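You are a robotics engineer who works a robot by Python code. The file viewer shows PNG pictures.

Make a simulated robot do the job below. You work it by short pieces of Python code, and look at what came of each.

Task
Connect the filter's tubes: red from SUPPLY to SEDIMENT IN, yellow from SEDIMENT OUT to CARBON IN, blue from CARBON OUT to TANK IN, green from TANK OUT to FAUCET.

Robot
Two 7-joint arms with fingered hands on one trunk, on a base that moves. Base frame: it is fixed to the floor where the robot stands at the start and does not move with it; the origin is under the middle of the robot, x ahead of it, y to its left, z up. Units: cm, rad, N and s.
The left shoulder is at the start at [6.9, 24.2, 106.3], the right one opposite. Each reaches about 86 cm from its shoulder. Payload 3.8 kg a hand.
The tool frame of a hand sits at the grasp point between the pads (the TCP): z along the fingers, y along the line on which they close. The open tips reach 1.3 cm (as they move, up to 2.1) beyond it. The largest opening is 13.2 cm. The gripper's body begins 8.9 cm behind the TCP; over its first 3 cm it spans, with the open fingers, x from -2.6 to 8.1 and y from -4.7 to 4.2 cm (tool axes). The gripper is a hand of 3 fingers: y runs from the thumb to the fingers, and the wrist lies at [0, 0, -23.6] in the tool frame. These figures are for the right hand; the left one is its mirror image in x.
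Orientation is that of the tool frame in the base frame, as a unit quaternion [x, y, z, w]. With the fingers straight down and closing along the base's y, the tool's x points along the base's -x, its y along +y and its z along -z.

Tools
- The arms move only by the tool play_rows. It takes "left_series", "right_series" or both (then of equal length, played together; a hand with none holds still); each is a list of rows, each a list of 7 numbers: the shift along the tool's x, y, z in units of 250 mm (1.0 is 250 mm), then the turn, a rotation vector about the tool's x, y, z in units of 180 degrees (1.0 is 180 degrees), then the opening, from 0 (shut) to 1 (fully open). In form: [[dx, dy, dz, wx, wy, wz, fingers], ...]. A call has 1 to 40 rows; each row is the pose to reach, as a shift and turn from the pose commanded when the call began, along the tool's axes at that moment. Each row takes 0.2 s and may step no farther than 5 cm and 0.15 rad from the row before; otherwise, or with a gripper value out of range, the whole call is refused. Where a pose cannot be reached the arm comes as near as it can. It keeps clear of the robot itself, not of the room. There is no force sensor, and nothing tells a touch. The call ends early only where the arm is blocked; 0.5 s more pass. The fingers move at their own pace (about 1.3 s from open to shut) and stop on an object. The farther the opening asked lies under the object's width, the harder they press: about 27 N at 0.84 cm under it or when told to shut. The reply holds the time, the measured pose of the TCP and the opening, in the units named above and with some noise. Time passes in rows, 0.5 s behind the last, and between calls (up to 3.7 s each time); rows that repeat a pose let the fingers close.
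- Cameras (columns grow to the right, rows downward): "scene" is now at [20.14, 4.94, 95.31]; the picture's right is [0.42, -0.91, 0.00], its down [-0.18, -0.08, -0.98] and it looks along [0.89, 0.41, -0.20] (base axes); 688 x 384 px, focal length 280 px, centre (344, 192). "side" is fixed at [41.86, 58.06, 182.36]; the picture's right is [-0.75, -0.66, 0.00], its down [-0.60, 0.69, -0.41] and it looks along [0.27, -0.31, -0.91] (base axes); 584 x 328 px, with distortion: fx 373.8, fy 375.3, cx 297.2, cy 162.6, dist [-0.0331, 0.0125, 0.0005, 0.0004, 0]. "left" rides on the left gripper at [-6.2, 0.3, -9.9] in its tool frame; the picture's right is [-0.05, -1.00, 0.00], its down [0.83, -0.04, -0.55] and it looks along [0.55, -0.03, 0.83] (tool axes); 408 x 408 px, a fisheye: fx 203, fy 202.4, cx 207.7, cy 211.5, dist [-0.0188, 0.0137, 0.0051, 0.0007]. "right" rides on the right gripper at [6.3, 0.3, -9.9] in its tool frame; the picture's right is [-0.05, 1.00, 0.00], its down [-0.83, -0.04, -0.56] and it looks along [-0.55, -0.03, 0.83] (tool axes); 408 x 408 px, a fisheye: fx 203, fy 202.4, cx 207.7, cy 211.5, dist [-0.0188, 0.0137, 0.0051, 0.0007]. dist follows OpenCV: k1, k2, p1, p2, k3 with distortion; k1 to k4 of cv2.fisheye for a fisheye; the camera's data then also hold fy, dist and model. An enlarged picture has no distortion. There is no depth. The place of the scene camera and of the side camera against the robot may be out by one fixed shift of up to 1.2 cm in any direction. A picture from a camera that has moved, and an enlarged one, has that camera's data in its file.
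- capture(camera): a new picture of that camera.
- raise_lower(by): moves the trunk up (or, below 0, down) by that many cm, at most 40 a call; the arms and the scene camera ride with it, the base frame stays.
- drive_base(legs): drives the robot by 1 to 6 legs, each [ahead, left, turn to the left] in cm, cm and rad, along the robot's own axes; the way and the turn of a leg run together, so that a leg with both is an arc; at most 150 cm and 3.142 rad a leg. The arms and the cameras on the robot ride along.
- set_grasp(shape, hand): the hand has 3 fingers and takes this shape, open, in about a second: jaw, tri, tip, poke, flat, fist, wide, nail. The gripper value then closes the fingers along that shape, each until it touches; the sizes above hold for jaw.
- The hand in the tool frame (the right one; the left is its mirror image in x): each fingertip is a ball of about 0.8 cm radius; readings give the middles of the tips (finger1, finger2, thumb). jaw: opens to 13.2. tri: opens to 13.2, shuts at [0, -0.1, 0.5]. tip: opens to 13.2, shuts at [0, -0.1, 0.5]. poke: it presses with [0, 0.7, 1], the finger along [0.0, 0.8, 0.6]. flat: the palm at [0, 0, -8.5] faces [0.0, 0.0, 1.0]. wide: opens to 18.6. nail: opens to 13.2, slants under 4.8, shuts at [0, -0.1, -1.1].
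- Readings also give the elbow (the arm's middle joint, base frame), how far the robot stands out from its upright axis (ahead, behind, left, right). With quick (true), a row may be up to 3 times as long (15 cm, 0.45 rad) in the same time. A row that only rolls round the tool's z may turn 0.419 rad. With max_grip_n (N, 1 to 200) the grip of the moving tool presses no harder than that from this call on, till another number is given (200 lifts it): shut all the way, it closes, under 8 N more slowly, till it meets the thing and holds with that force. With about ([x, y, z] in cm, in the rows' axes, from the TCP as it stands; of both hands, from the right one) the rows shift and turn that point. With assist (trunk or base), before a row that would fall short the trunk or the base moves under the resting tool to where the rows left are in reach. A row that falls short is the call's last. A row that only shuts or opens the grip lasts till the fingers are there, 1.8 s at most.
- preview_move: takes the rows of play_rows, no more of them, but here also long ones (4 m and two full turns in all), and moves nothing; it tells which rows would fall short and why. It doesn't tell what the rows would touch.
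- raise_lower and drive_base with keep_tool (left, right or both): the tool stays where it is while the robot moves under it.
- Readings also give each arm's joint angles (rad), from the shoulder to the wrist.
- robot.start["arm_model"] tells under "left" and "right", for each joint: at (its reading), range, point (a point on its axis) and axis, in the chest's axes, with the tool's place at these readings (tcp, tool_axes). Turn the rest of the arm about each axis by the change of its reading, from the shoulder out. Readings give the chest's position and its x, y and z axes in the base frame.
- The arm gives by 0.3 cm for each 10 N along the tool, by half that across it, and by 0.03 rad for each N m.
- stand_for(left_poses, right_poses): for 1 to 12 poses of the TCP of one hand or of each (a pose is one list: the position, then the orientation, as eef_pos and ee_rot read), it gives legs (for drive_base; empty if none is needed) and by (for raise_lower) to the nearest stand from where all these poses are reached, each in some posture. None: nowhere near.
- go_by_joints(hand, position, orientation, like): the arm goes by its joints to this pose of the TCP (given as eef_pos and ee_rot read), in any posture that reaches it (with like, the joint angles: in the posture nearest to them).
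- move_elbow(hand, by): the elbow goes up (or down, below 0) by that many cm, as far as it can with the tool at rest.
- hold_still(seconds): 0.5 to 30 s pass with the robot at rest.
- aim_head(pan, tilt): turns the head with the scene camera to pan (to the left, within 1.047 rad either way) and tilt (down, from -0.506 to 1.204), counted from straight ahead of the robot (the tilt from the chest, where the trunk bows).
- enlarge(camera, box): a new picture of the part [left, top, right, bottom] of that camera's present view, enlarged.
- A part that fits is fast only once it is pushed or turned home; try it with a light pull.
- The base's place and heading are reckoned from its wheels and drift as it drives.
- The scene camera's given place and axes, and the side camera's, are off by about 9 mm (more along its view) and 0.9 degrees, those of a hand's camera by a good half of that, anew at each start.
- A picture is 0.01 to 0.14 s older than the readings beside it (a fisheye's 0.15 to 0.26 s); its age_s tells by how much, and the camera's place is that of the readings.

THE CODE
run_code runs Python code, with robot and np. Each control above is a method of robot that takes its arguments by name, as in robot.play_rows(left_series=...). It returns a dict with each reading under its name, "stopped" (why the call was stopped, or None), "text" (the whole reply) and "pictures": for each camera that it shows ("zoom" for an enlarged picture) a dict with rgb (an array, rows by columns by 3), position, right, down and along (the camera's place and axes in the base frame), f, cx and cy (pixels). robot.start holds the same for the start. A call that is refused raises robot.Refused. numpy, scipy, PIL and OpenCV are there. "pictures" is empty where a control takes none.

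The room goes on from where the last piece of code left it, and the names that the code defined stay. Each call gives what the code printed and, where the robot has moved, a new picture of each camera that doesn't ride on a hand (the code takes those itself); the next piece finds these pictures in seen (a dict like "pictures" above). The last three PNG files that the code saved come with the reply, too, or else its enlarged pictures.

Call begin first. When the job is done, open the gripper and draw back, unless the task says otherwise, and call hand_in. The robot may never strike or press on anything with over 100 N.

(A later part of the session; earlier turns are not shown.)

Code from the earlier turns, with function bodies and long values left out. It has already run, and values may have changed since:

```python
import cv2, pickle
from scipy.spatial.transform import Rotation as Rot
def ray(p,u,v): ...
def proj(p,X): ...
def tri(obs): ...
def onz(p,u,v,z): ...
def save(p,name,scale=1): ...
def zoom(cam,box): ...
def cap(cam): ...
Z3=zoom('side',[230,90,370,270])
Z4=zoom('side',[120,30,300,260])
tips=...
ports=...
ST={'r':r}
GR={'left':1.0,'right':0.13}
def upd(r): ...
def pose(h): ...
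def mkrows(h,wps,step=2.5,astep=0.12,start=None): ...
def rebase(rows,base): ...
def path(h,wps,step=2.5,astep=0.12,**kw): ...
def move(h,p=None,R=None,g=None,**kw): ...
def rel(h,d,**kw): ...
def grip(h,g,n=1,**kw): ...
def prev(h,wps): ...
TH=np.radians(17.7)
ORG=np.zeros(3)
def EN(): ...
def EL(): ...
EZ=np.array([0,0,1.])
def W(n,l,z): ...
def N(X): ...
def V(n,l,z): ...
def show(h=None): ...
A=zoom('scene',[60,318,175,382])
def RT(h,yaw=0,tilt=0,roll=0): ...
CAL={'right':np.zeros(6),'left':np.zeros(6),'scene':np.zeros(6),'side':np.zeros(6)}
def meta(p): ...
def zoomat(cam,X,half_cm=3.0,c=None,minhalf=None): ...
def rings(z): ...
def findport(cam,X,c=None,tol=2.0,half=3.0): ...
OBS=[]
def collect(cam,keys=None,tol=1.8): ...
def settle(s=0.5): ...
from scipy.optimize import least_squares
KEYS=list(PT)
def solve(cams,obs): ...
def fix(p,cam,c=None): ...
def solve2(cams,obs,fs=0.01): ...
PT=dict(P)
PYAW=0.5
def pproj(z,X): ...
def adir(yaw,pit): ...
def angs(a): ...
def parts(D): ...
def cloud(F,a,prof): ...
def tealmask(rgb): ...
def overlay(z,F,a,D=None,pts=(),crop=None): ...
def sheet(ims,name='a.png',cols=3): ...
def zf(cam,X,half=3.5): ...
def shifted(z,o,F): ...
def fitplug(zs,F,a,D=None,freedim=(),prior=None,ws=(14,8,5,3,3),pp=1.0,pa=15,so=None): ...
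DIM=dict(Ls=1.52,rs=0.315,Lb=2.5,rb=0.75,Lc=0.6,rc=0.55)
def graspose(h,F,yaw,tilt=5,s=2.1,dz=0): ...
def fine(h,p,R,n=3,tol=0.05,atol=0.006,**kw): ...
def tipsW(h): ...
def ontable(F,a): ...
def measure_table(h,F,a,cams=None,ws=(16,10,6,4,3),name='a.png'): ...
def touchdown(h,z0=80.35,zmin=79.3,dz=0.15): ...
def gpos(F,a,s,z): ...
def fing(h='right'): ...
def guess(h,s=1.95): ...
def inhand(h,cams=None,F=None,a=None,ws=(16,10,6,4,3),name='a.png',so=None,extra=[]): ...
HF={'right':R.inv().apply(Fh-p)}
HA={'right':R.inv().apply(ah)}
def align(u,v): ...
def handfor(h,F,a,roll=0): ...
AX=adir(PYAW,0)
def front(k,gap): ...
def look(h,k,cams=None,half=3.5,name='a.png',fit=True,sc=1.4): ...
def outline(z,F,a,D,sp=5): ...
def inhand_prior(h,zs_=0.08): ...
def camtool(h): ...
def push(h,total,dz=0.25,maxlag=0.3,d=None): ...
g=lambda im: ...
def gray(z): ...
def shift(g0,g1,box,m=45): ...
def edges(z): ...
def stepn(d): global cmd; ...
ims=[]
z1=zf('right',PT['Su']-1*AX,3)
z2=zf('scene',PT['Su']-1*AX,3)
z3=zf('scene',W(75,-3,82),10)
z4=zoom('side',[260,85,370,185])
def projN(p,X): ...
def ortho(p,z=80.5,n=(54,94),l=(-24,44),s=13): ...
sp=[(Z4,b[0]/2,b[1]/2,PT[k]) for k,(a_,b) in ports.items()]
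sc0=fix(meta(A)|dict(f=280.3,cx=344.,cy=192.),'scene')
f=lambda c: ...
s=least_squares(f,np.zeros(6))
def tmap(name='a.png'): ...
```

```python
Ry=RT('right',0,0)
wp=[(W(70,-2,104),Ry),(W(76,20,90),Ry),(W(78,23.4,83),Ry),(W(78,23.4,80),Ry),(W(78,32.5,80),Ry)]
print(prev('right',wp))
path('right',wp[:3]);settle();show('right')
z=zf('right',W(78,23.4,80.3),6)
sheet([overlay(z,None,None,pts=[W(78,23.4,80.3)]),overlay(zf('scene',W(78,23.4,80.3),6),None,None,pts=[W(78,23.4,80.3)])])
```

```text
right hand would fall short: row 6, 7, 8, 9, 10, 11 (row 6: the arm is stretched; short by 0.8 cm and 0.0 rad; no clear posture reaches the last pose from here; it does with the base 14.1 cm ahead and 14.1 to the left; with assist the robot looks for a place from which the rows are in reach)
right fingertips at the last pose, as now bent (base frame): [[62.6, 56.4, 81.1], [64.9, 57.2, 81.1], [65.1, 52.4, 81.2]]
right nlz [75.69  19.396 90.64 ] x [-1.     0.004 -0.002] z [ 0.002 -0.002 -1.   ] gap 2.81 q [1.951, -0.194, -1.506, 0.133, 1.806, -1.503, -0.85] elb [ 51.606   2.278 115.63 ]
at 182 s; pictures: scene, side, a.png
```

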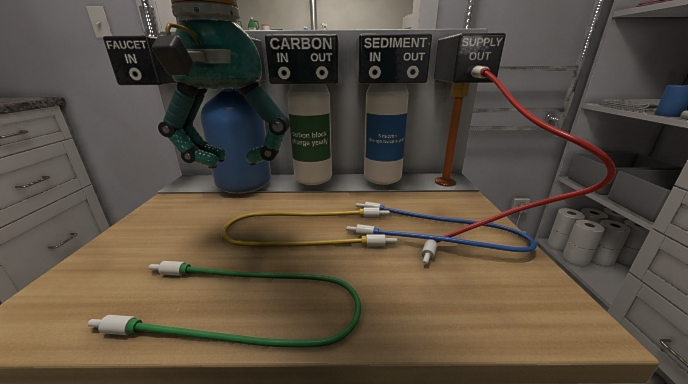

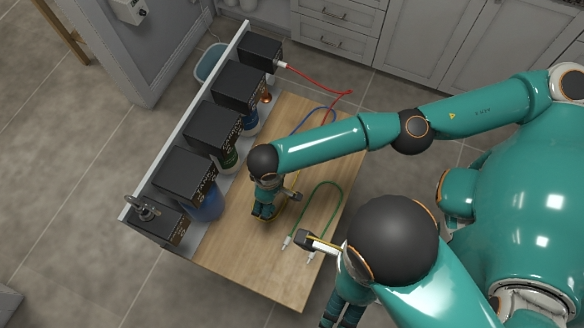

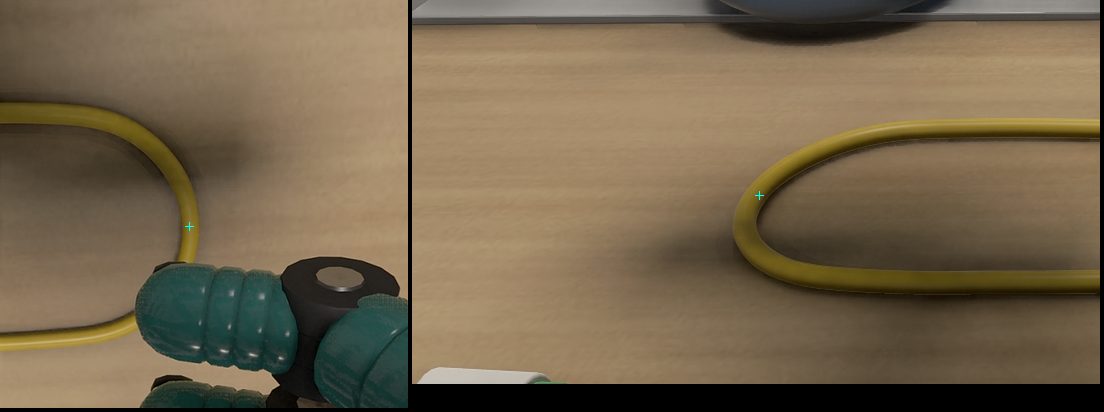

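```python
path('right',[(W(68,8,104),Ry),(W(60,-16,110),Ry)]);show('right')
pt=W(56,30,112);Rl=RT('left',0,0)
try:
    r=upd(robot.go_by_joints(hand='left',position=pt.tolist(),orientation=Rl.as_quat().tolist(),like=[1.9,1.1,-1.2,2.0,1.7,-1.6,-0.3]))
except robot.Refused as e: print(e)
show()
```

```text
right nlz [ 60.013 -16.339 109.67 ] x [-1.    -0.004 -0.   ] z [ 0.     0.002 -1.   ] gap 2.81 q [1.991, 1.4, -1.255, 2.046, 2.009, -1.686, -0.445] elb [ 44.919 -41.795 128.47 ]
left nlz [ 56.012  30.032 112.15 ] x [ 1.    -0.002 -0.001] z [-0.001 -0.004 -1.   ] gap 13.17 q [2.311, 1.546, -1.578, 2.136, 2.124, -1.62, -0.527] elb [ 39.13   54.724 132.77 ]
right nlz [ 60.016 -16.33  109.78 ] x [-1.    -0.004  0.   ] z [ 0.  0. -1.] gap 2.81 q [1.986, 1.395, -1.267, 2.042, 2.005, -1.679, -0.449] elb [ 45.039 -42.044 129.08 ]
at 192 s; pictures: scene, side
```

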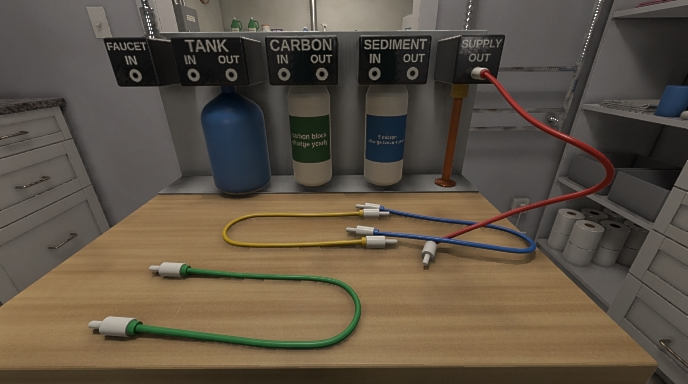

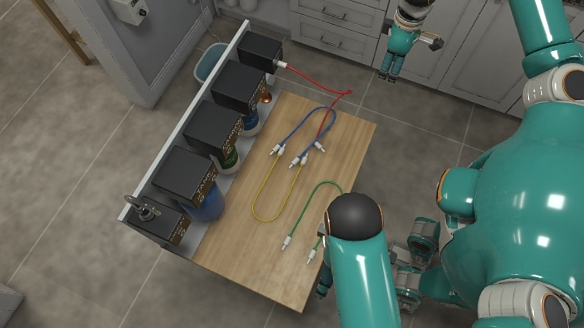

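```python
views=[((78,34,103),0,12,0),((76,30,97),-30,20,0),((76,24,97),25,20,0),((78,18,103),0,12,0),((74,14,100),-20,45,0),((80,24,99),0,0,0),((74,20,104),0,40,-30),((74,24,104),0,40,25),((70,32,108),-10,25,0)]
for p,y,t,ro in views:
    r=move('left',W(*p),RT('left',y,t,ro),g=1.0)
    settle();collect('left',keys=[k for k in KEYS if k!='Su'])
show('left')
C,P,e,pl,sd=solve2(['right','scene','left'],OBS,1e-5)
print(C,pl,np.sqrt((e**2).mean()),e.max());print({k:np.round(N(P[k])-N(PT[k]),2) for k in P})
save(cap('left'),'a.png')
```

```text
left [('F', [-29.0, 4.0]), ('Ti', [-14.0, 5.0])]
left [('Ti', [-18.0, -2.0]), ('To', [-11.0, -1.0]), ('Ci', [-3.0, -0.0]), ('Co', [-1.0, -0.0])]
left [('F', [-21.0, -6.0]), ('Ti', [-16.0, -5.0]), ('To', [-13.0, -3.0])]
left [('Ti', [-24.0, -4.0]), ('To', [-21.0, -3.0]), ('Ci', [-12.0, -2.0]), ('Co', [-6.0, 0.0]), ('So', [0.0, 1.0])]
left [('Ti', [-20.0, 5.0]), ('Ci', [-14.0, 10.0]), ('Co', [-11.0, 10.0]), ('Si', [-7.0, 10.0]), ('So', [-5.0, 9.0])]
left [('Ti', [-18.0, 2.0]), ('To', [-13.0, 4.0])]
left [('Ti', [-24.0, -4.0]), ('To', [-22.0, -2.0]), ('Ci', [-16.0, 3.0]), ('Co', [-12.0, 4.0]), ('Si', [-8.0, 4.0]), ('So', [-5.0, 4.0])]
left [('F', [-27.0, 14.0]), ('Ti', [-23.0, 14.0]), ('To', [-21.0, 14.0]), ('Ci', [-15.0, 11.0])]
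left [('F', [-25.0, 5.0]), ('Ti', [-18.0, 5.0]), ('To', [-15.0, 5.0]), ('Ci', [-11.0, 4.0])]
left nlz [ 69.915  31.725 108.09 ] x [ 0.891 -0.158  0.427] z [ 0.421 -0.068 -0.904] gap 13.17 q [2.239, 1.571, -1.716, 2.087, 1.667, -1.187, -0.77] elb [ 39.134  55.132 130.53 ]
{'right': array([ 0.59 , -0.185, -0.588, -0.012,  0.001,  0.005, -0.   ]), 'scene': array([-0.277,  0.113,  0.601,  0.012, -0.007,  0.005, -0.   ]), 'left': array([-0.048, -0.162, -0.415, -0.001,  0.01 ,  0.001, -0.   ])} [ 88.66  100.547  -0.009] 0.08629970453412797 0.1946074400762825
{'F': array([-0.02, -0.33,  0.04]), 'Ti': array([-0.01, -0.2 ,  0.04]), 'To': array([-0.  , -0.19,  0.04]), 'Ci': array([ 0.  , -0.15,  0.04]), 'Co': array([ 0.01, -0.13,  0.04]), 'Si': array([ 0.01, -0.13,  0.04]), 'So': array([ 0.02, -0.12,  0.04]), 'Su': array([ 0.03, -0.14,  0.04])}
at 213 s; pictures: scene, side, a.png
```

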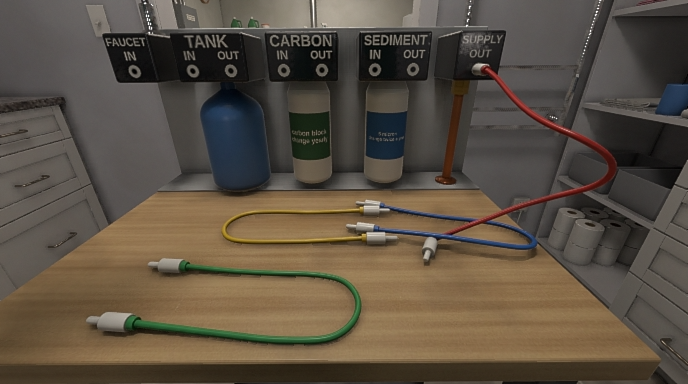

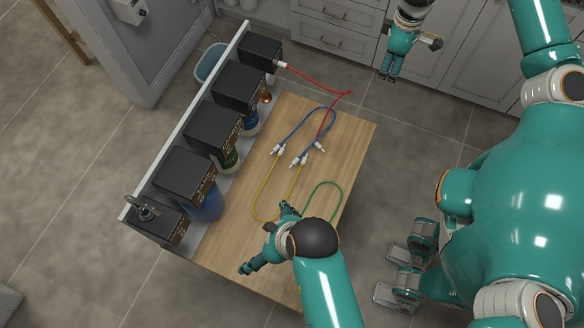

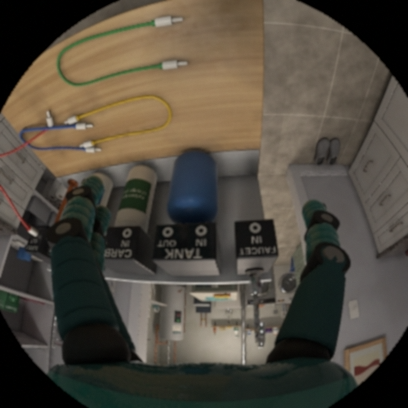

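```python
CAL.update(C);PT=dict(P)
upd(robot.set_grasp(shape='nail',hand='left'));GR['left']=1.0
Rl=RT('left',0,0)
move('left',W(76,24,95),Rl,g=0.2)
move('left',W(77.8,23.3,83),Rl);settle();show('left')
z=zf('left',W(77.8,23.3,80.3),6)
sheet([overlay(z,None,None,pts=[W(77.8,23.3,80.3)]+tipsW('left'))],'b.png')
move('left',W(77.8,23.3,80.3),Rl,step=0.8);lag=touchdown('left');rel('left',(lag+0.02)*EZ)
grip('left',0.04,n=4,max_grip_n=5);fing('left')
rel('left',V(0,9,0.1),step=0.8);settle();show('left')
z=zf('left',W(77.8,32.3,80.3),6)
sheet([overlay(z,None,None,pts=tipsW('left'))],'c.png')
```

```text
left nlz [77.818 23.398 82.69 ] x [ 1.     0.004 -0.008] z [-0.008  0.003 -1.   ] gap 2.69 q [1.785, 0.803, -1.808, 1.272, 1.84, -1.122, -0.81] elb [ 56.489  39.946 118.87 ]
touch [80.58 80.47 80.08 80.03 79.75 79.76 79.57 79.55 79.55 79.58] 0.35
[[-1.18, 1.07, -1.18], [1.24, 0.88, -1.16], [-0.01, -1.21, -1.26]] 0.65
left nlz [77.774 32.209 79.69 ] x [ 1.    -0.008  0.004] z [ 0.004  0.001 -1.   ] gap 0.54 q [1.688, 0.935, -1.824, 1.25, 1.831, -1.051, -0.99] elb [ 54.52   44.532 117.29 ]
at 229 s; pictures: scene, side, b.png, c.png
```

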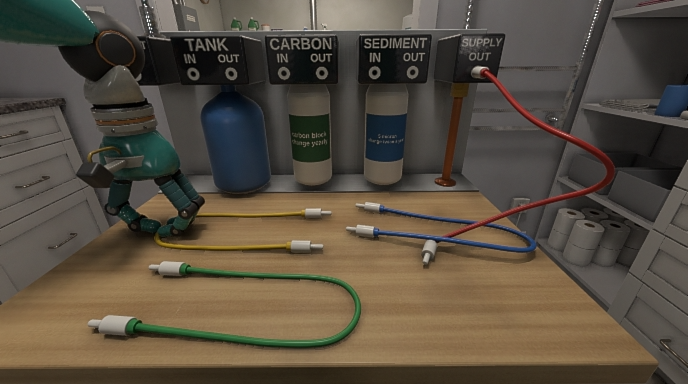

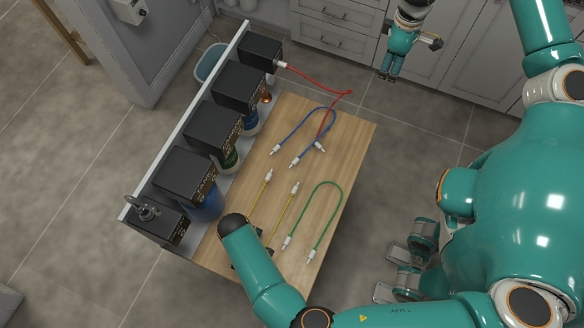

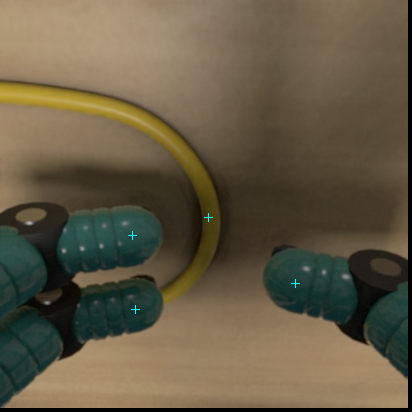

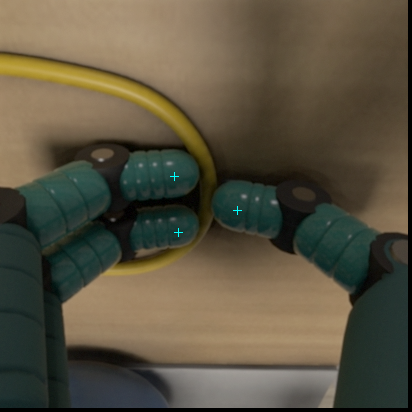

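```python
grip('left',0.2,n=3)
rel('left',6*EZ,step=1.2);move('left',W(62,38,104),Rl)
def tableguess(tip,col,p=None):
    p=p or fix(cap('scene'),'scene');T=onz(p,*tip,80.75);Cc=onz(p,*col,80.75);a=T-Cc;a/=np.linalg.norm(a)
    print('guess tip',N(T),'yaw',angs(a)[0],'len',np.linalg.norm(T-Cc));return T-DIM['Ls']*a,a
Fb,ab=W(76.8,4.2,80.75),adir(73,0)
Rg=RT('right',73,3);pg=gpos(Fb,ab,2.1,85)
wp=[(W(64,0,104),RT('right',50,3),0.2),(pg+8*EZ,Rg),(pg,Rg)]
print(prev('right',wp));path('right',wp);settle();show('right')
Fb,ab=measure_table('right',Fb,ab,ws=(24,16,10,6,4,3))
```

```text
every row is in reach
right fingertips at the last pose, as now bent (base frame): [[69.7, 24.1, 86.0], [69.7, 26.5, 86.2], [74.3, 25.3, 86.2]]
right nlz [76.342  2.33  85.08 ] x [-0.297 -0.953 -0.054] z [ 0.016  0.051 -0.999] gap 2.76 q [1.679, 0.565, -1.417, 1.232, 1.576, -1.339, -1.82] elb [ 58.13  -22.173 114.5  ]
plug [76.909  4.718 80.713] [71.8 -3.7] ([121, 125], 0.48, [-0.0, -0.02, 0.26, 0.08])
at 239 s; pictures: scene, side, a.png
```

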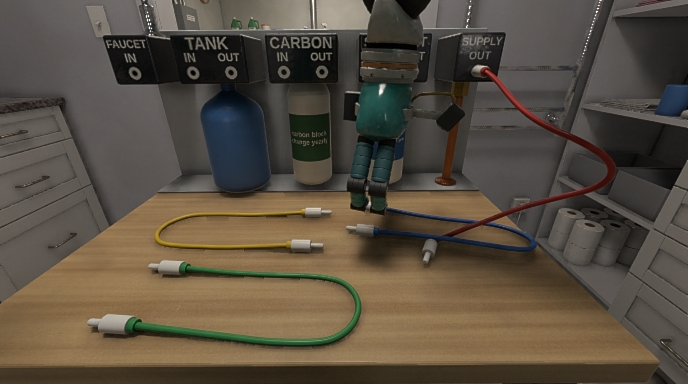

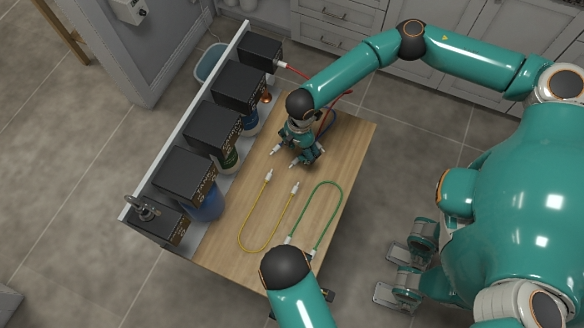

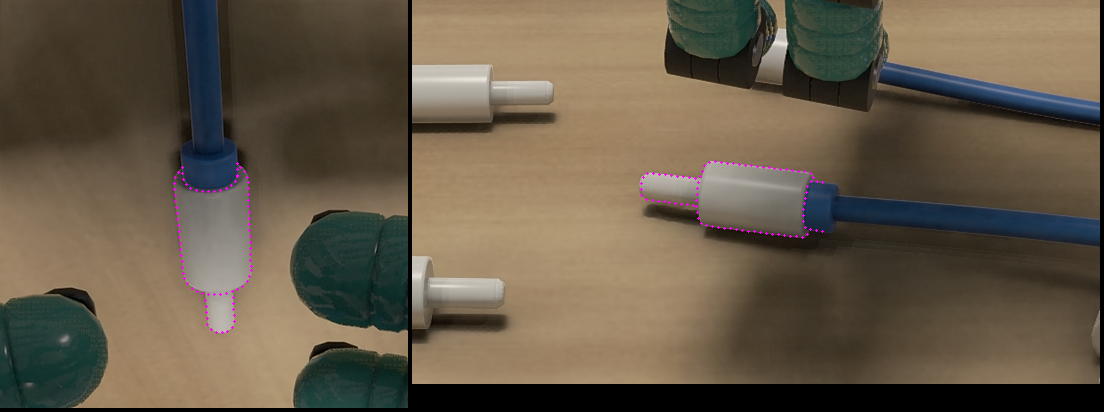

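```python
def pick(h,F,a,s=2.1,tilt=3,yaw=None,lift=3.0,name='a.png'):
    yaw=angs(a)[0] if yaw is None else yaw
    Rg=RT(h,yaw,tilt);c=gpos(F,a,s,81.25);pg=c-Rg.apply([0,0,-1.1])
    move(h,pg+1.8*EZ,Rg,step=1.5);move(h,pg,Rg,step=0.7);print('at',N(pose(h)[0])-N(pg))
    lag=touchdown(h);rel(h,(lag-0.1)*EZ)
    grip(h,0.0,max_grip_n=8);settle(1.0);fing(h)
    grip(h,0.0,n=4,max_grip_n=25);settle(1.0);fing(h)
    rel(h,lift*EZ,step=0.8);settle(1.0)
    sg=-1 if h=='right' else 1
    HF[h]=np.array([sg*2.2,0,-1.03]);HA[h]=np.array([sg*0.997,-0.07,0.02]);HA[h]/=np.linalg.norm(HA[h])
    return inhand(h,name=name)
pick('right',Fb,ab,lift=4.5,name='b.png')
path('right',[(W(70,1,84.5),RT('right',90,3)),(W(65,-1,84),RT('right',108,3))],step=1.0,astep=0.08);settle();show('right')
tmap()
```

```text
at [-0.194  0.109 -0.102]
touch [80.05 79.97 79.82 79.78 79.78] 0.33
[[1.15, 0.97, -1.17], [-1.12, 1.23, -1.08], [0.09, -1.53, -1.17]] 0.9
[[1.27, 0.88, -1.25], [-1.19, 1.07, -1.14], [-0.03, -1.36, -1.28]] 0.75
in hand F [-2.287 -0.374 -0.996] a [-0.986 -0.147  0.083] | world [77.26   4.761 85.251] [63.3 -1.6] ([94, 59], 0.94, [-0.01, 0.01, -0.06, 0.23]) [[1.25, 0.9, -1.12], [-1.19, 1.07, -1.14], [-0.03, -1.36, -1.28]]
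right nlz [64.886 -1.005 83.86 ] x [ 0.301 -0.952 -0.054] z [-0.017  0.051 -0.999] gap 0.78 q [1.618, 0.801, -1.461, 1.799, 1.497, -1.295, -2.094] elb [ 56.208 -29.81  114.76 ]
at 254 s; pictures: scene, side, b.png, a.png
```

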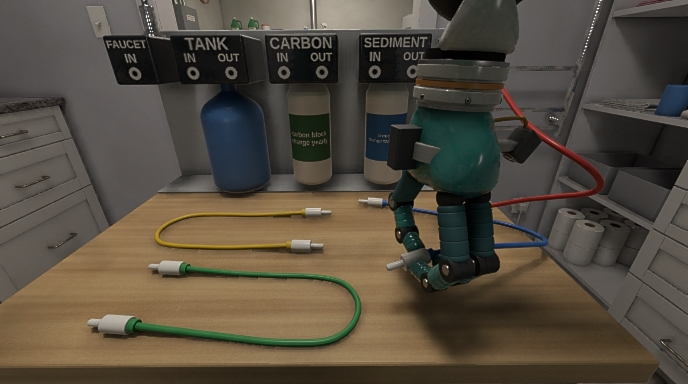

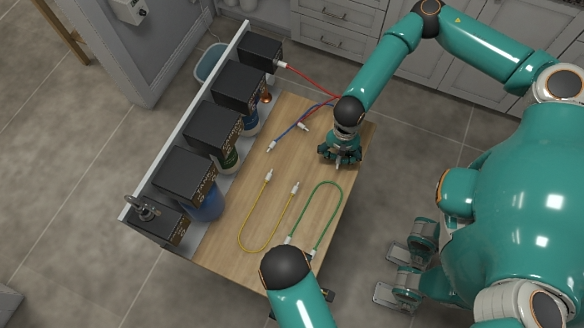

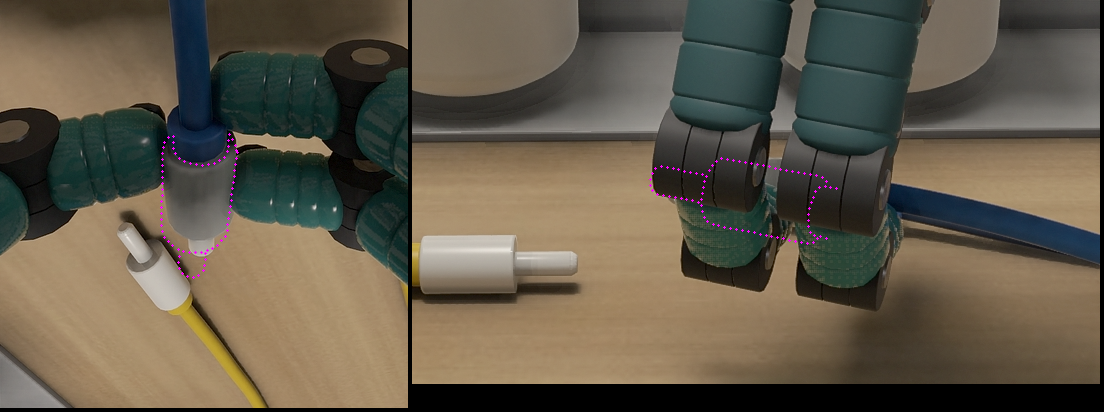

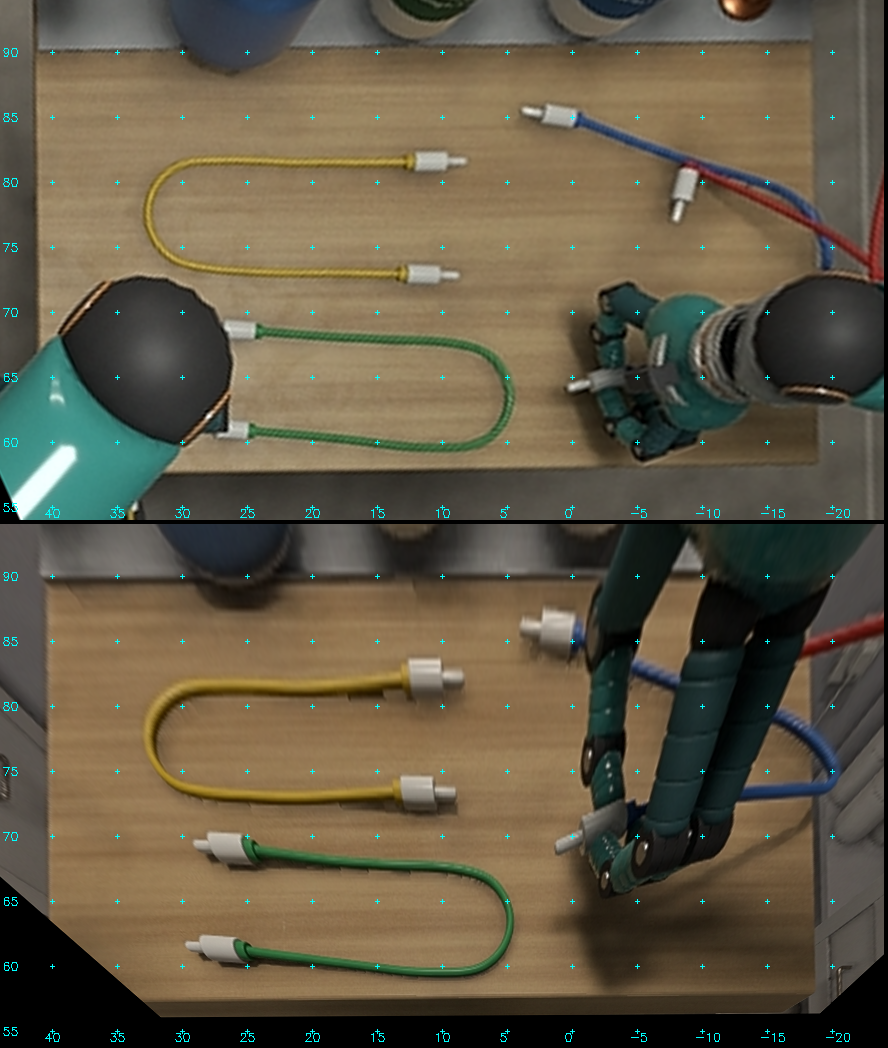

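```python
move('right',W(63.5,-1,80.4),RT('right',100,8),step=0.8);grip('right',0.2,n=4);settle()
rel('right',5*EZ,step=1.0);move('right',W(60,-8,104),RT('right',60,0));settle()
tmap()
```

```text
at 262 s; pictures: scene, side, a.png
```

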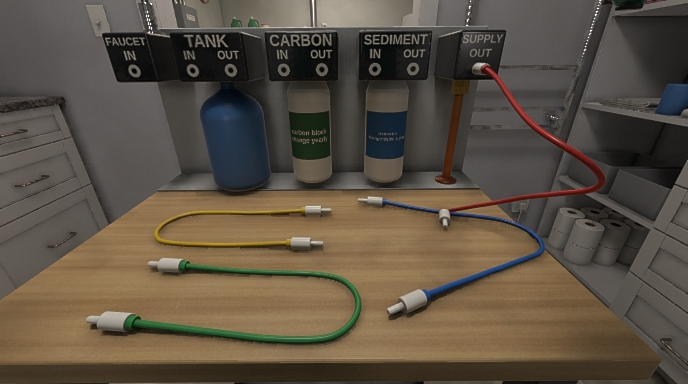

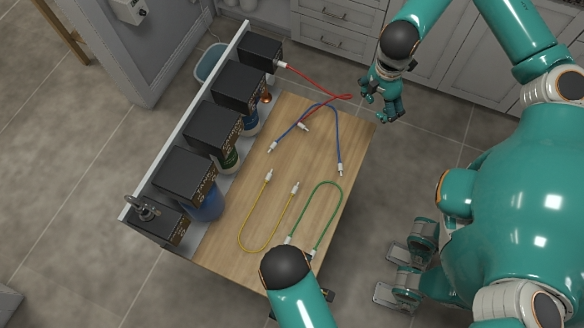

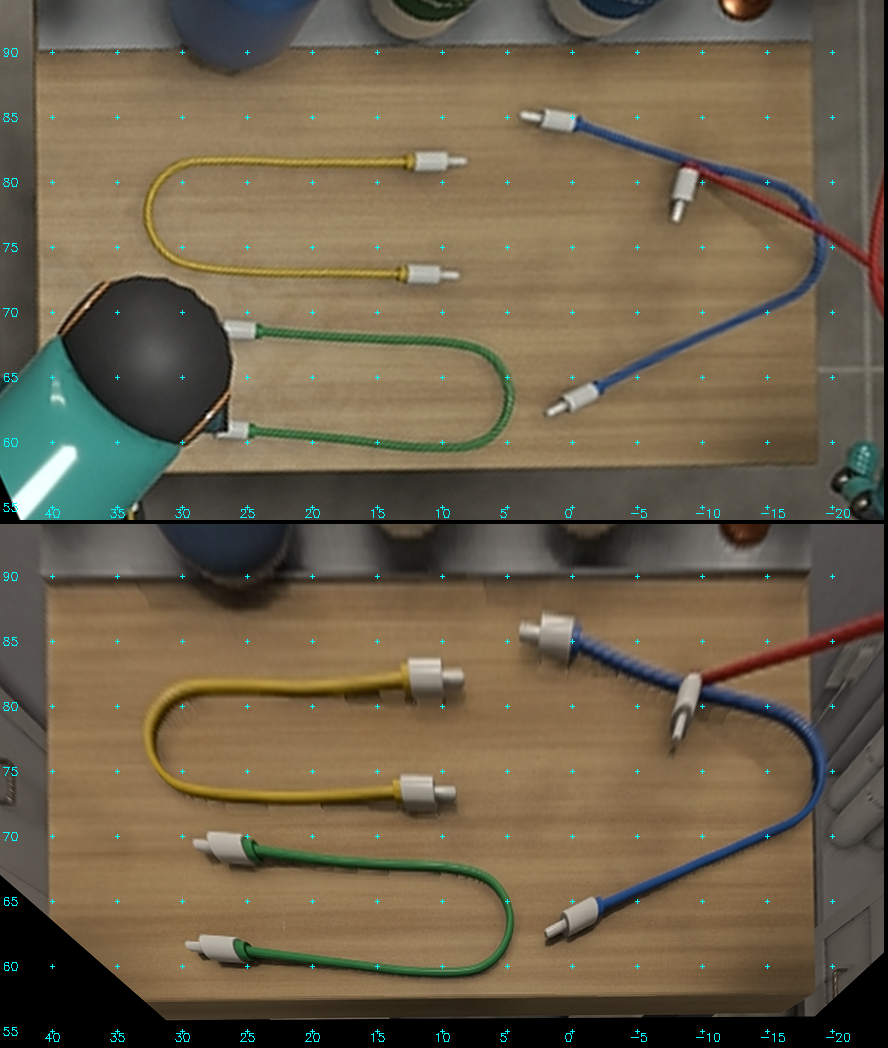

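```python
z1=zf('scene',W(80,-9,81),4);z2=zf('side',W(80,-9,81),4)
Sc=fix(zoom('scene',[400,40,640,240]),'scene');Sd=fix(zoom('side',[265,45,375,145]),'side')
sheet([overlay(z,None,None) for z in (z1,z2,Sc,Sd)],cols=2)
def colmask(rgb,col):
    f=cv2.GaussianBlur(np.asarray(rgb).astype(np.float32),(0,0),0.7);R_,G_,B_=f[...,0],f[...,1],f[...,2]
    if col=='red': return (R_>G_*2.0)&(R_>B_*2.0)&(R_>45)&(G_<B_*1.35+3)
    if col=='blue': return (B_>R_*1.7)&(B_>G_*1.35)&(B_>45)
    if col=='yellow': return (R_>B_*2.6)&(G_>B_*2.2)&(G_>R_*0.72)&(R_>55)
    if col=='green': return (G_>R_*1.6)&(G_>B_*1.5)&(G_>40)
def carve(views,col,n=(60,92),l=(-32,42),z=(80,103),st=0.3):
    g=np.stack(np.meshgrid(np.arange(*n,st),np.arange(*l,st),np.arange(*z,st),indexing='ij'),-1).reshape(-1,3)
    X=ORG+np.outer(g[:,0],EN())+np.outer(g[:,1],EL())+np.outer(g[:,2],EZ)
    for v in views:
        m=cv2.dilate(colmask(v['rgb'],col).astype(np.uint8),np.ones((3,3),np.uint8));u=np.round(projN(v,X)).astype(int)
        ok=(u[:,0]>=0)&(u[:,0]<m.shape[1])&(u[:,1]>=0)&(u[:,1]<m.shape[0]);k=np.zeros(len(X),bool);k[ok]=m[u[ok,1],u[ok,0]]>0
        X=X[k];g=g[k]
    return g
def trace(g,start,r=2.0):
    out=[];c=np.array(start,float);g=g.copy()
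    while len(g):
        d=np.linalg.norm(g-c,axis=1)
        if d.min()>4: break
        k=d<d.min()+r*0.8;c=g[k].mean(0);out.append(c);g=g[np.linalg.norm(g-c,axis=1)>r*0.6]
    return np.array(out)
g=carve([Sc,Sd],'red',l=(-32,0));print(np.round(trace(g,(85,-13.3,100.5)),1))
```

```text
Traceback (most recent call last):
  File "code51", line 26, in <module>
    g=carve([Sc,Sd],'red',l=(-32,0));print(np.round(trace(g,(85,-13.3,100.5)),1))
                                                    ~~~~~^^^^^^^^^^^^^^^^^^^^
  File "code51", line 21, in trace
    while len(g):
          ~~~^^^
<run_path>.BrokenOff: this piece has run for an hour
at 262 s; pictures: a.png
```

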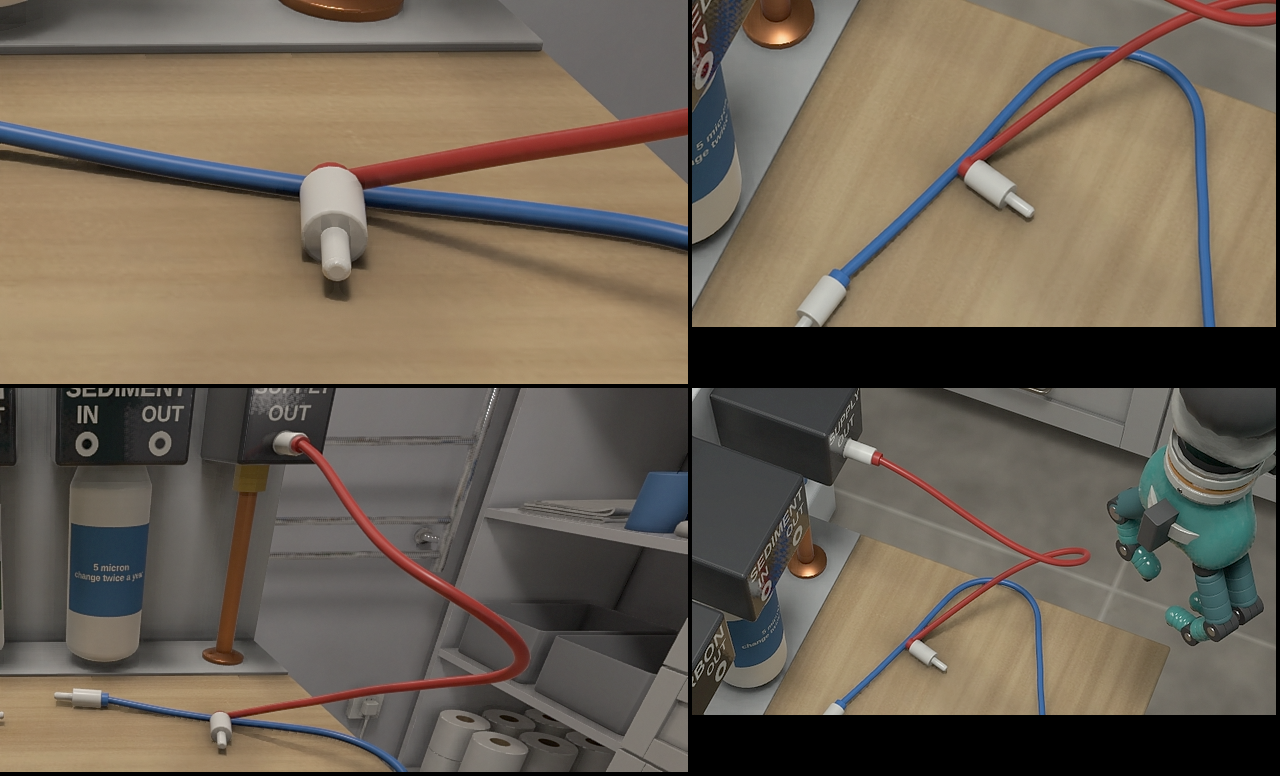

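```python
def trace(g,start,r=2.0):
    out=[];c=np.array(start,float);g=g.copy()
    for it in range(45):
        if not len(g): break
        d=np.linalg.norm(g-c,axis=1)
        if d.min()>4: break
        k=d<d.min()+r*0.7;c=g[k].mean(0);out.append(c);g=g[~k]
    return np.array(out)
print(len(g));print(np.round(trace(g,(85,-13.3,100.5)),1).tolist())
def q(R): return R.as_quat().tolist()
def ps(h,n,l,z,yaw): return W(n,l,z).tolist()+q(RT(h,yaw,0))
print(robot.stand_for(left_poses=[ps('left',86.5,1.8,99.5,0),ps('left',79.5,-8.7,79.7,165),ps('left',70,4,79.7,90)],right_poses=[ps('right',72,-10,82,90)])['text'])
print(robot.stand_for(right_poses=[ps('right',86.5,1.8,99.5,0),ps('right',86.5,-3.8,99.5,0),ps('right',86.5,9.6,99.5,0)])['text'])
```

```text
2711
[[85.1, -13.4, 100.3], [84.0, -13.7, 99.7], [82.1, -13.7, 99.0], [80.7, -13.6, 98.5], [79.4, -13.4, 98.1], [78.1, -13.2, 97.7], [76.7, -13.1, 97.2], [75.3, -13.2, 96.6], [73.9, -13.2, 96.0], [72.4, -13.2, 95.5], [71.1, -13.2, 95.3], [70.0, -14.1, 94.6], [69.2, -15.2, 93.9], [68.7, -16.4, 93.1], [68.3, -17.5, 92.1], [68.4, -18.1, 90.7], [69.4, -18.4, 89.7], [70.6, -18.4, 88.9], [71.9, -18.3, 88.2], [73.2, -18.0, 87.4], [74.2, -17.8, 86.8], [75.2, -17.6, 86.2], [76.4, -17.7, 85.5], [77.5, -18.4, 84.9], [79.3, -21.7, 84.4], [80.5, -22.4, 83.7], [81.6, -23.1, 83.2], [82.7, -23.7, 82.6], [83.9, -24.4, 82.0], [85.1, -25.1, 81.4], [86.2, -25.8, 80.8], [87.3, -26.5, 80.3], [88.3, -27.0, 80.1]]
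legs: [[7.5, -7.5, 0.0], [0.0, 0.0, -0.262]]
by: -10.0
legs: [[15.0, 7.5, 0.0]]
by: 0.0
at 262 s; pictures: scene, side
```

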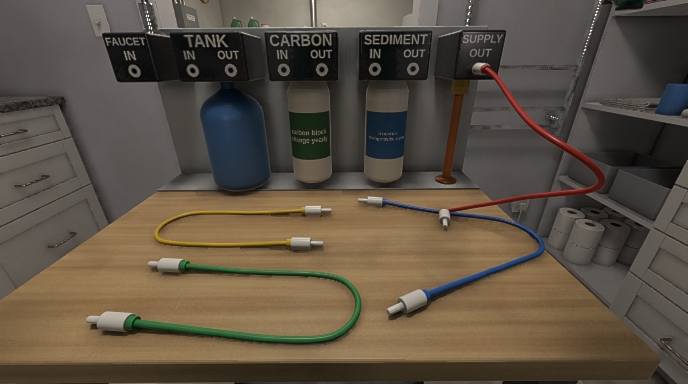

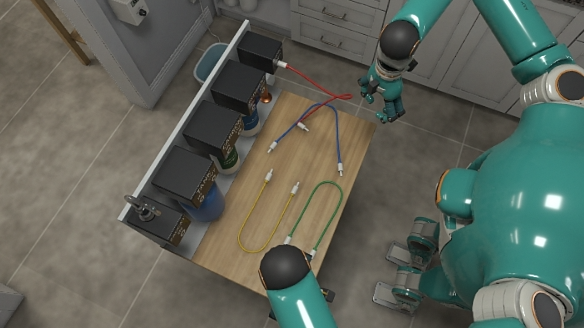

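```python
L=[ps('left',86.5,1.8,99.5,0),ps('left',71,2,79.7,70),ps('left',86.5,15.3,99.5,0),ps('left',81.5,12,79.7,-90)]
Rr=[W(74,-17.8,87).tolist()+q(RT('right',0,0,55)),ps('right',86.5,-3.8,99.5,0),ps('right',73,12,79.7,-90)]
print(N(RT('right',0,0,55).apply([0,0,1])))
print(robot.stand_for(left_poses=L,right_poses=Rr)['text'])
print(robot.stand_for(left_poses=L[:2],right_poses=Rr[:1])['text'])
print(ST['r']['text'])
```

```text
[-0.     0.819 -0.574]
legs: [[15.0, 0.0, 0.0]]
by: -10.0
legs: [[15.0, 0.0, 0.0], [0.0, 0.0, -0.262]]
by: 0.0
clock: 262.0
left_eef_pos: [47.65, 55.18, 103.53]
left_ee_rot: [0.988, 0.155, -0.001, 0.003]
left_finger_gap: 2.6
left_shape: nail
left_fingertips: [[-1.2, 2.13, -1.09], [1.1, 2.1, -1.09], [-0.1, -2.15, -1.2]]
left_joint angles: [2.217, 1.62, -1.813, 1.997, 1.936, -1.459, -0.831]
left_elbow: [19.4, 65.3, 129.81]
right_eef_pos: [59.62, 10.49, 103.6]
right_ee_rot: [-0.627, 0.779, 0.002, 0.0]
right_finger_gap: 2.73
right_shape: nail
right_fingertips: [[1.13, 2.21, -1.1], [-1.2, 2.07, -1.17], [0.04, -2.18, -1.2]]
right_joint angles: [1.929, 1.157, -1.274, 2.08, 1.888, -1.576, -1.253]
right_elbow: [60.42, -19.55, 126.18]
trunk travel left (down, up): [-45.3, 2.8]
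robot x, y, heading: [18.62, 11.62, 0.312]
stands out: [46.5, 28.0, 58.5, 48.7]
chest position: [19.23, 11.63, 115.71]
chest axes: [[0.9183, 0.2991, -0.2594], [-0.3098, 0.9508, 0.0], [0.2466, 0.0804, 0.9658]]
head pan, tilt: [0.0, 0.45]
at 262 s; pictures: scene, side
```

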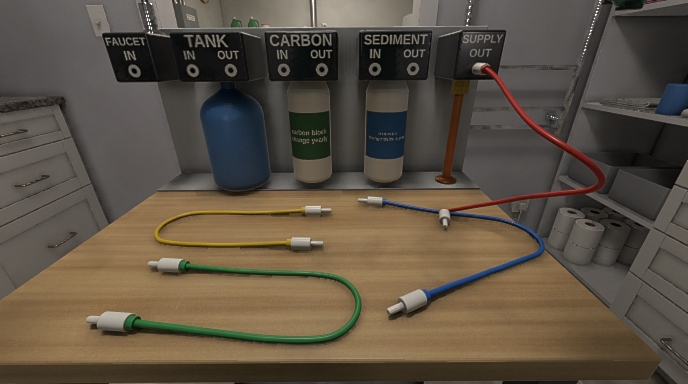

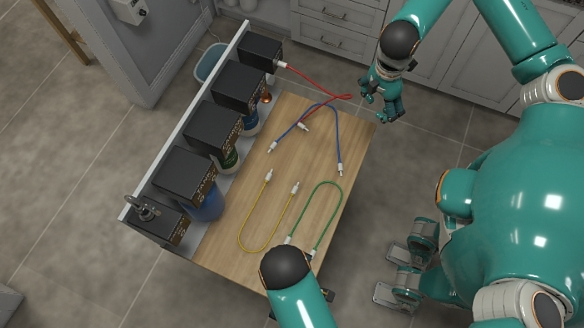

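```python
sd_=fix(cap('side'),'side');print('toes',N(onz(sd_,387,250,3)),N(onz(sd_,373,296,3)))
PN={k:N(v) for k,v in PT.items()}
SIDE0=dict(ORG=ORG.copy(),TH=TH)
_fix=fix
def fix(p,cam,c=None):
    q_=_fix(p,cam,c)
    if cam=='side':
        Rz=Rot.from_rotvec([0,0,TH-SIDE0['TH']])
        q_['position']=ORG+Rz.apply(q_['position']-SIDE0['ORG'])
        for k in('right','down','along'): q_[k]=Rz.apply(q_[k])
    return q_
USED={'Su'}
def reloc(cams=('scene','left','right'),tol=2.0):
    global ORG,TH,PT,AX
    obs=[]
    for cam in cams:
        c=cap(cam)
        for k in KEYS:
            if k in USED: continue
            u=proj(fix(c,cam),PT[k])
            if cam!='scene' and np.hypot(u[0]-208,u[1]-211)>175: continue
            o=findport(cam,PT[k],c,tol)
            if o: obs.append((cam,k,*o))
    print([(o[0],o[1]) for o in obs])
    cen=W(88.6,12,0)
    def tf(x,X): return cen+Rot.from_rotvec([0,0,x[2]]).apply(X-cen)+[x[0],x[1],0]
    def f(x):
        res=[]
        for cam,k,m,u,v in obs:
            o,d=ray(fix(m,cam),u,v);e=tf(x,PT[k])-o;res+=list((e-d*(e@d))/0.1)
        return np.r_[res,x[:2]/2,x[2]/0.02]
    s=least_squares(f,np.zeros(3),loss='soft_l1');x=s.x
    print('shift',x,'res',np.round(np.linalg.norm(s.fun[:-3].reshape(-1,3),axis=1)*0.1,2))
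    ORG=tf(x,ORG);TH=TH+x[2];PT={k:W(*v) for k,v in PN.items()};AX=adir(PYAW,0)
r=upd(robot.drive_base(legs=[[12,-1.5,0]]));settle()
upd(robot.aim_head(pan=0.15,tilt=0.45));settle()
reloc();show();print(N(np.r_[ST['r']['robot x, y, heading'][:2],0]))
save(cap('left'),'a.png')
```

```text
toes [31.747 -3.924  3.   ] [30.802 18.428  3.   ]
[('scene', 'F'), ('scene', 'Ti'), ('scene', 'To'), ('scene', 'Ci'), ('scene', 'Co'), ('scene', 'Si'), ('scene', 'So'), ('left', 'F'), ('left', 'Ti'), ('right', 'Ci'), ('right', 'Co'), ('right', 'Si'), ('right', 'So')]
shift [ 0.12  -0.014  0.01 ] res [0.05 0.06 0.06 0.05 0.07 0.13 0.19 0.01 0.07 0.18 0.14 0.09 0.06]
left nlz [ 73.919  36.893 103.6  ] x [ 1.    -0.007 -0.003] z [-0.003 -0.006 -1.   ] gap 2.6 q [2.217, 1.62, -1.813, 1.997, 1.936, -1.459, -0.831] elb [ 50.221  55.173 129.51 ]
right nlz [ 71.581  -9.319 103.65 ] x [-0.506 -0.862 -0.001] z [-0.001  0.002 -1.   ] gap 2.7 q [1.929, 1.157, -1.274, 2.08, 1.888, -1.574, -1.253] elb [ 62.491 -37.847 126.12 ]
[32.409  4.312  0.   ]
at 266 s; pictures: scene, side, a.png
```

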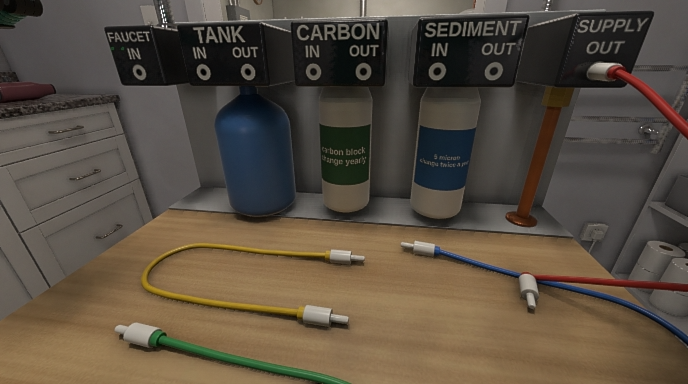

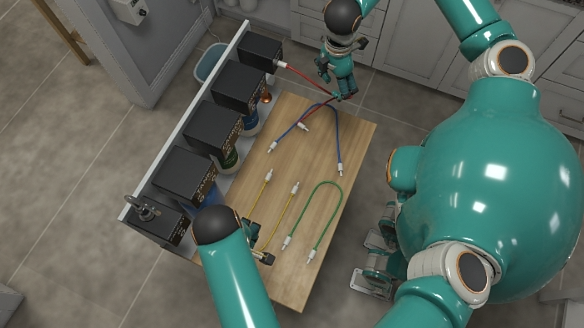

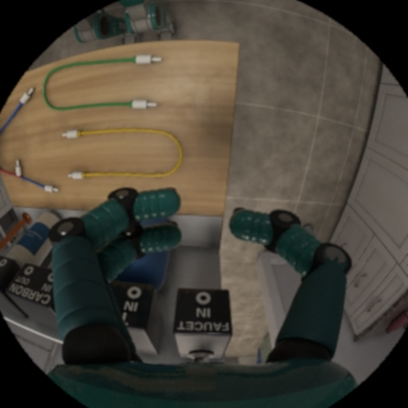

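```python
path('right',[(W(64,-16,106),RT('right',30,0)),(W(58,-30,106),RT('right',0,0))])
upd(robot.aim_head(pan=-0.3,tilt=0.55));settle()
Fr,ar=measure_table('scene',W(78.7,-8.4,80.75),adir(165,0),cams=['scene','side'],ws=(24,16,10,6,4,3),name='b.png')
Rg=RT('left',157,0);pg=gpos(Fr,ar,1.0,83)
wp=[(W(70,20,100),RT('left',70,0),0.18),(W(68,6,92),RT('left',140,0)),(W(70,-1,84),Rg),(pg,Rg)]
print(prev('left',wp+[(pg-3.3*EZ,Rg)]))
```

```text
plug [78.136 -8.143 80.747] [163.8   0.5] ([111, 52], 0.17, [0.0, 0.0, -0.15, -0.01])
every row is in reach
left fingertips at the last pose, as now bent (base frame): [[79.7, 18.0, 80.9], [77.3, 18.2, 80.9], [78.2, 13.8, 81.0]]
at 271 s; pictures: scene, side, b.png
```

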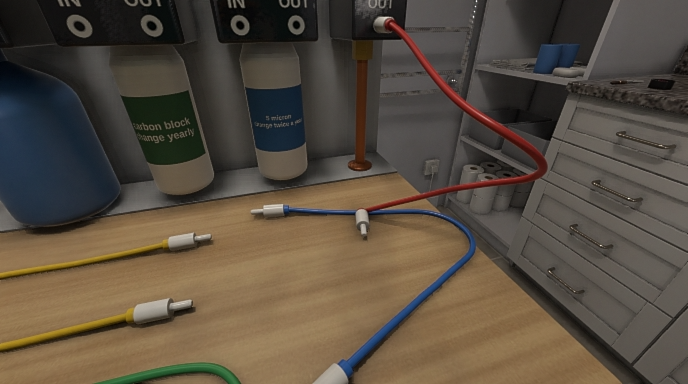

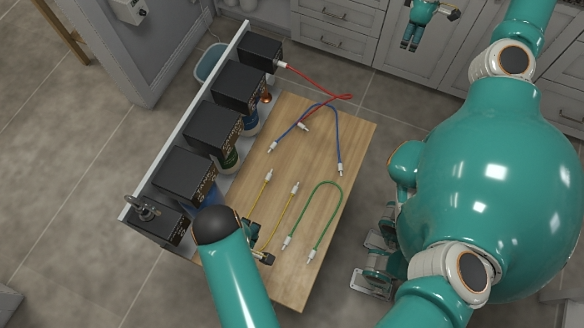

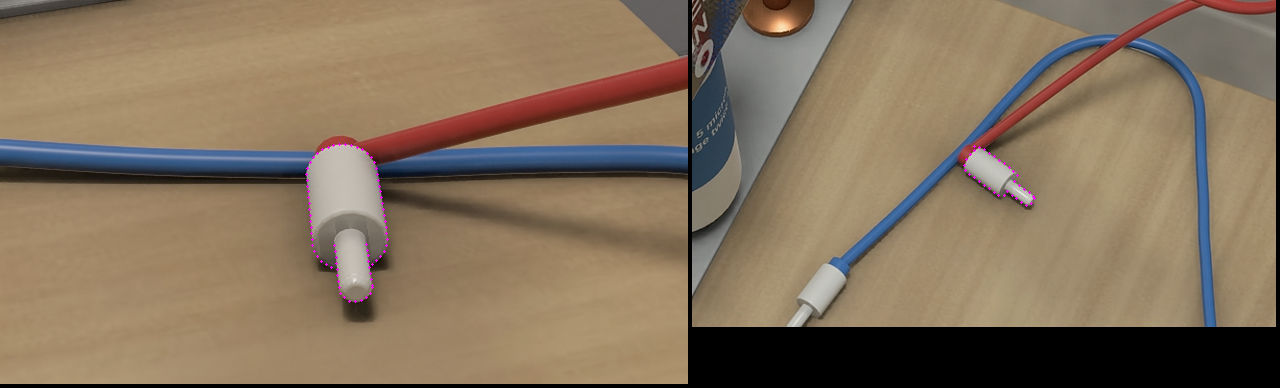

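```python
pg=gpos(Fr,ar,0.7,82.3)
wp=[(W(70,20,100),RT('left',70,0),0.18),(W(68,6,92),RT('left',140,0)),(W(70,-1,84),Rg)]
path('left',wp);move('left',pg,Rg,step=1.0);settle();show('left')
z1=zf('left',Fr-1*ar,5);z2=zf('scene',Fr+2*EZ,8)
p,R=pose('left');foot=[np.r_[t[:2],80.85] for t in tipsW('left')]
sheet([overlay(z1,Fr,ar,pts=foot),overlay(z2,Fr,ar,pts=foot)])
```

```text
left nlz [78.638 -8.097 82.21 ] x [-0.922  0.386 -0.   ] z [-0.001 -0.002 -1.   ] gap 2.42 q [2.042, 0.14, -1.923, 1.14, 2.03, -1.042, 2.431] elb [ 68.177  16.348 119.9  ]
at 280 s; pictures: scene, side, a.png
```

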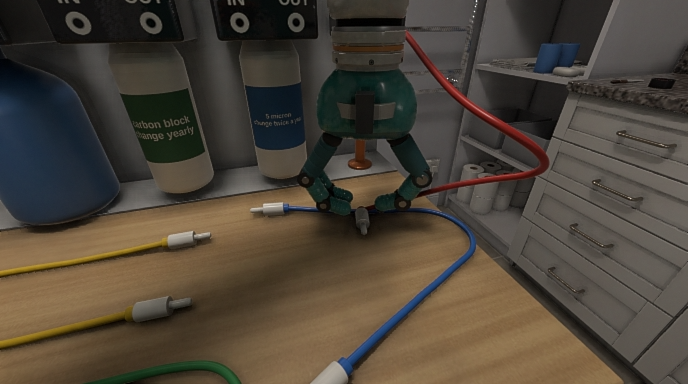

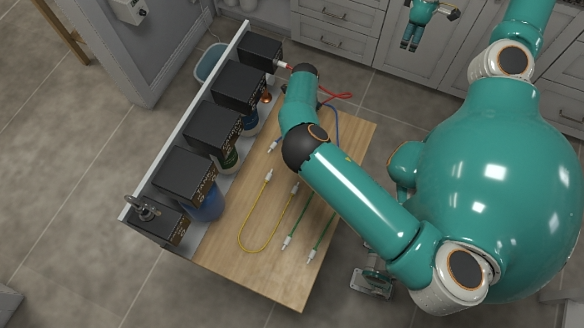

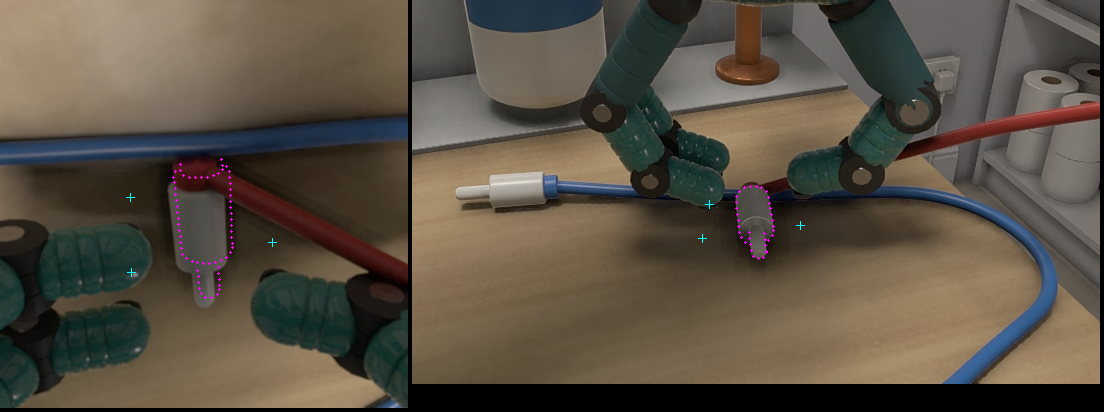

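```python
rel('left',0.1*ar-1.9*EZ,step=0.6);lag=touchdown('left');rel('left',(lag-0.1)*EZ)
z0=zf('left',Fr-1*ar,4)
grip('left',0.0,max_grip_n=8);settle(1.0);fing('left')
grip('left',0.0,n=3,max_grip_n=14);fing('left')
z1=zf('left',Fr-1*ar,4)
rel('left',V(-1.5,0.7,1.5),step=0.6);settle();fing('left')
z2=zf('left',pose('left')[0]+EZ,4)
sheet([overlay(z,None,None) for z in (z0,z1,z2)])
```

```text
touch [80.25 80.14 80.08 79.94 79.94] 0.29
[[-1.24, 1.12, -1.05], [1.12, 0.69, -1.03], [0.08, -1.51, -1.23]] 0.57
[[-1.21, 1.12, -1.01], [1.23, 0.55, -1.01], [0.08, -1.51, -1.23]] 0.46
[[-1.15, 1.02, -1.1], [1.23, 0.55, -1.01], [0.08, -1.51, -1.23]] 0.45
at 289 s; pictures: scene, side, a.png
```

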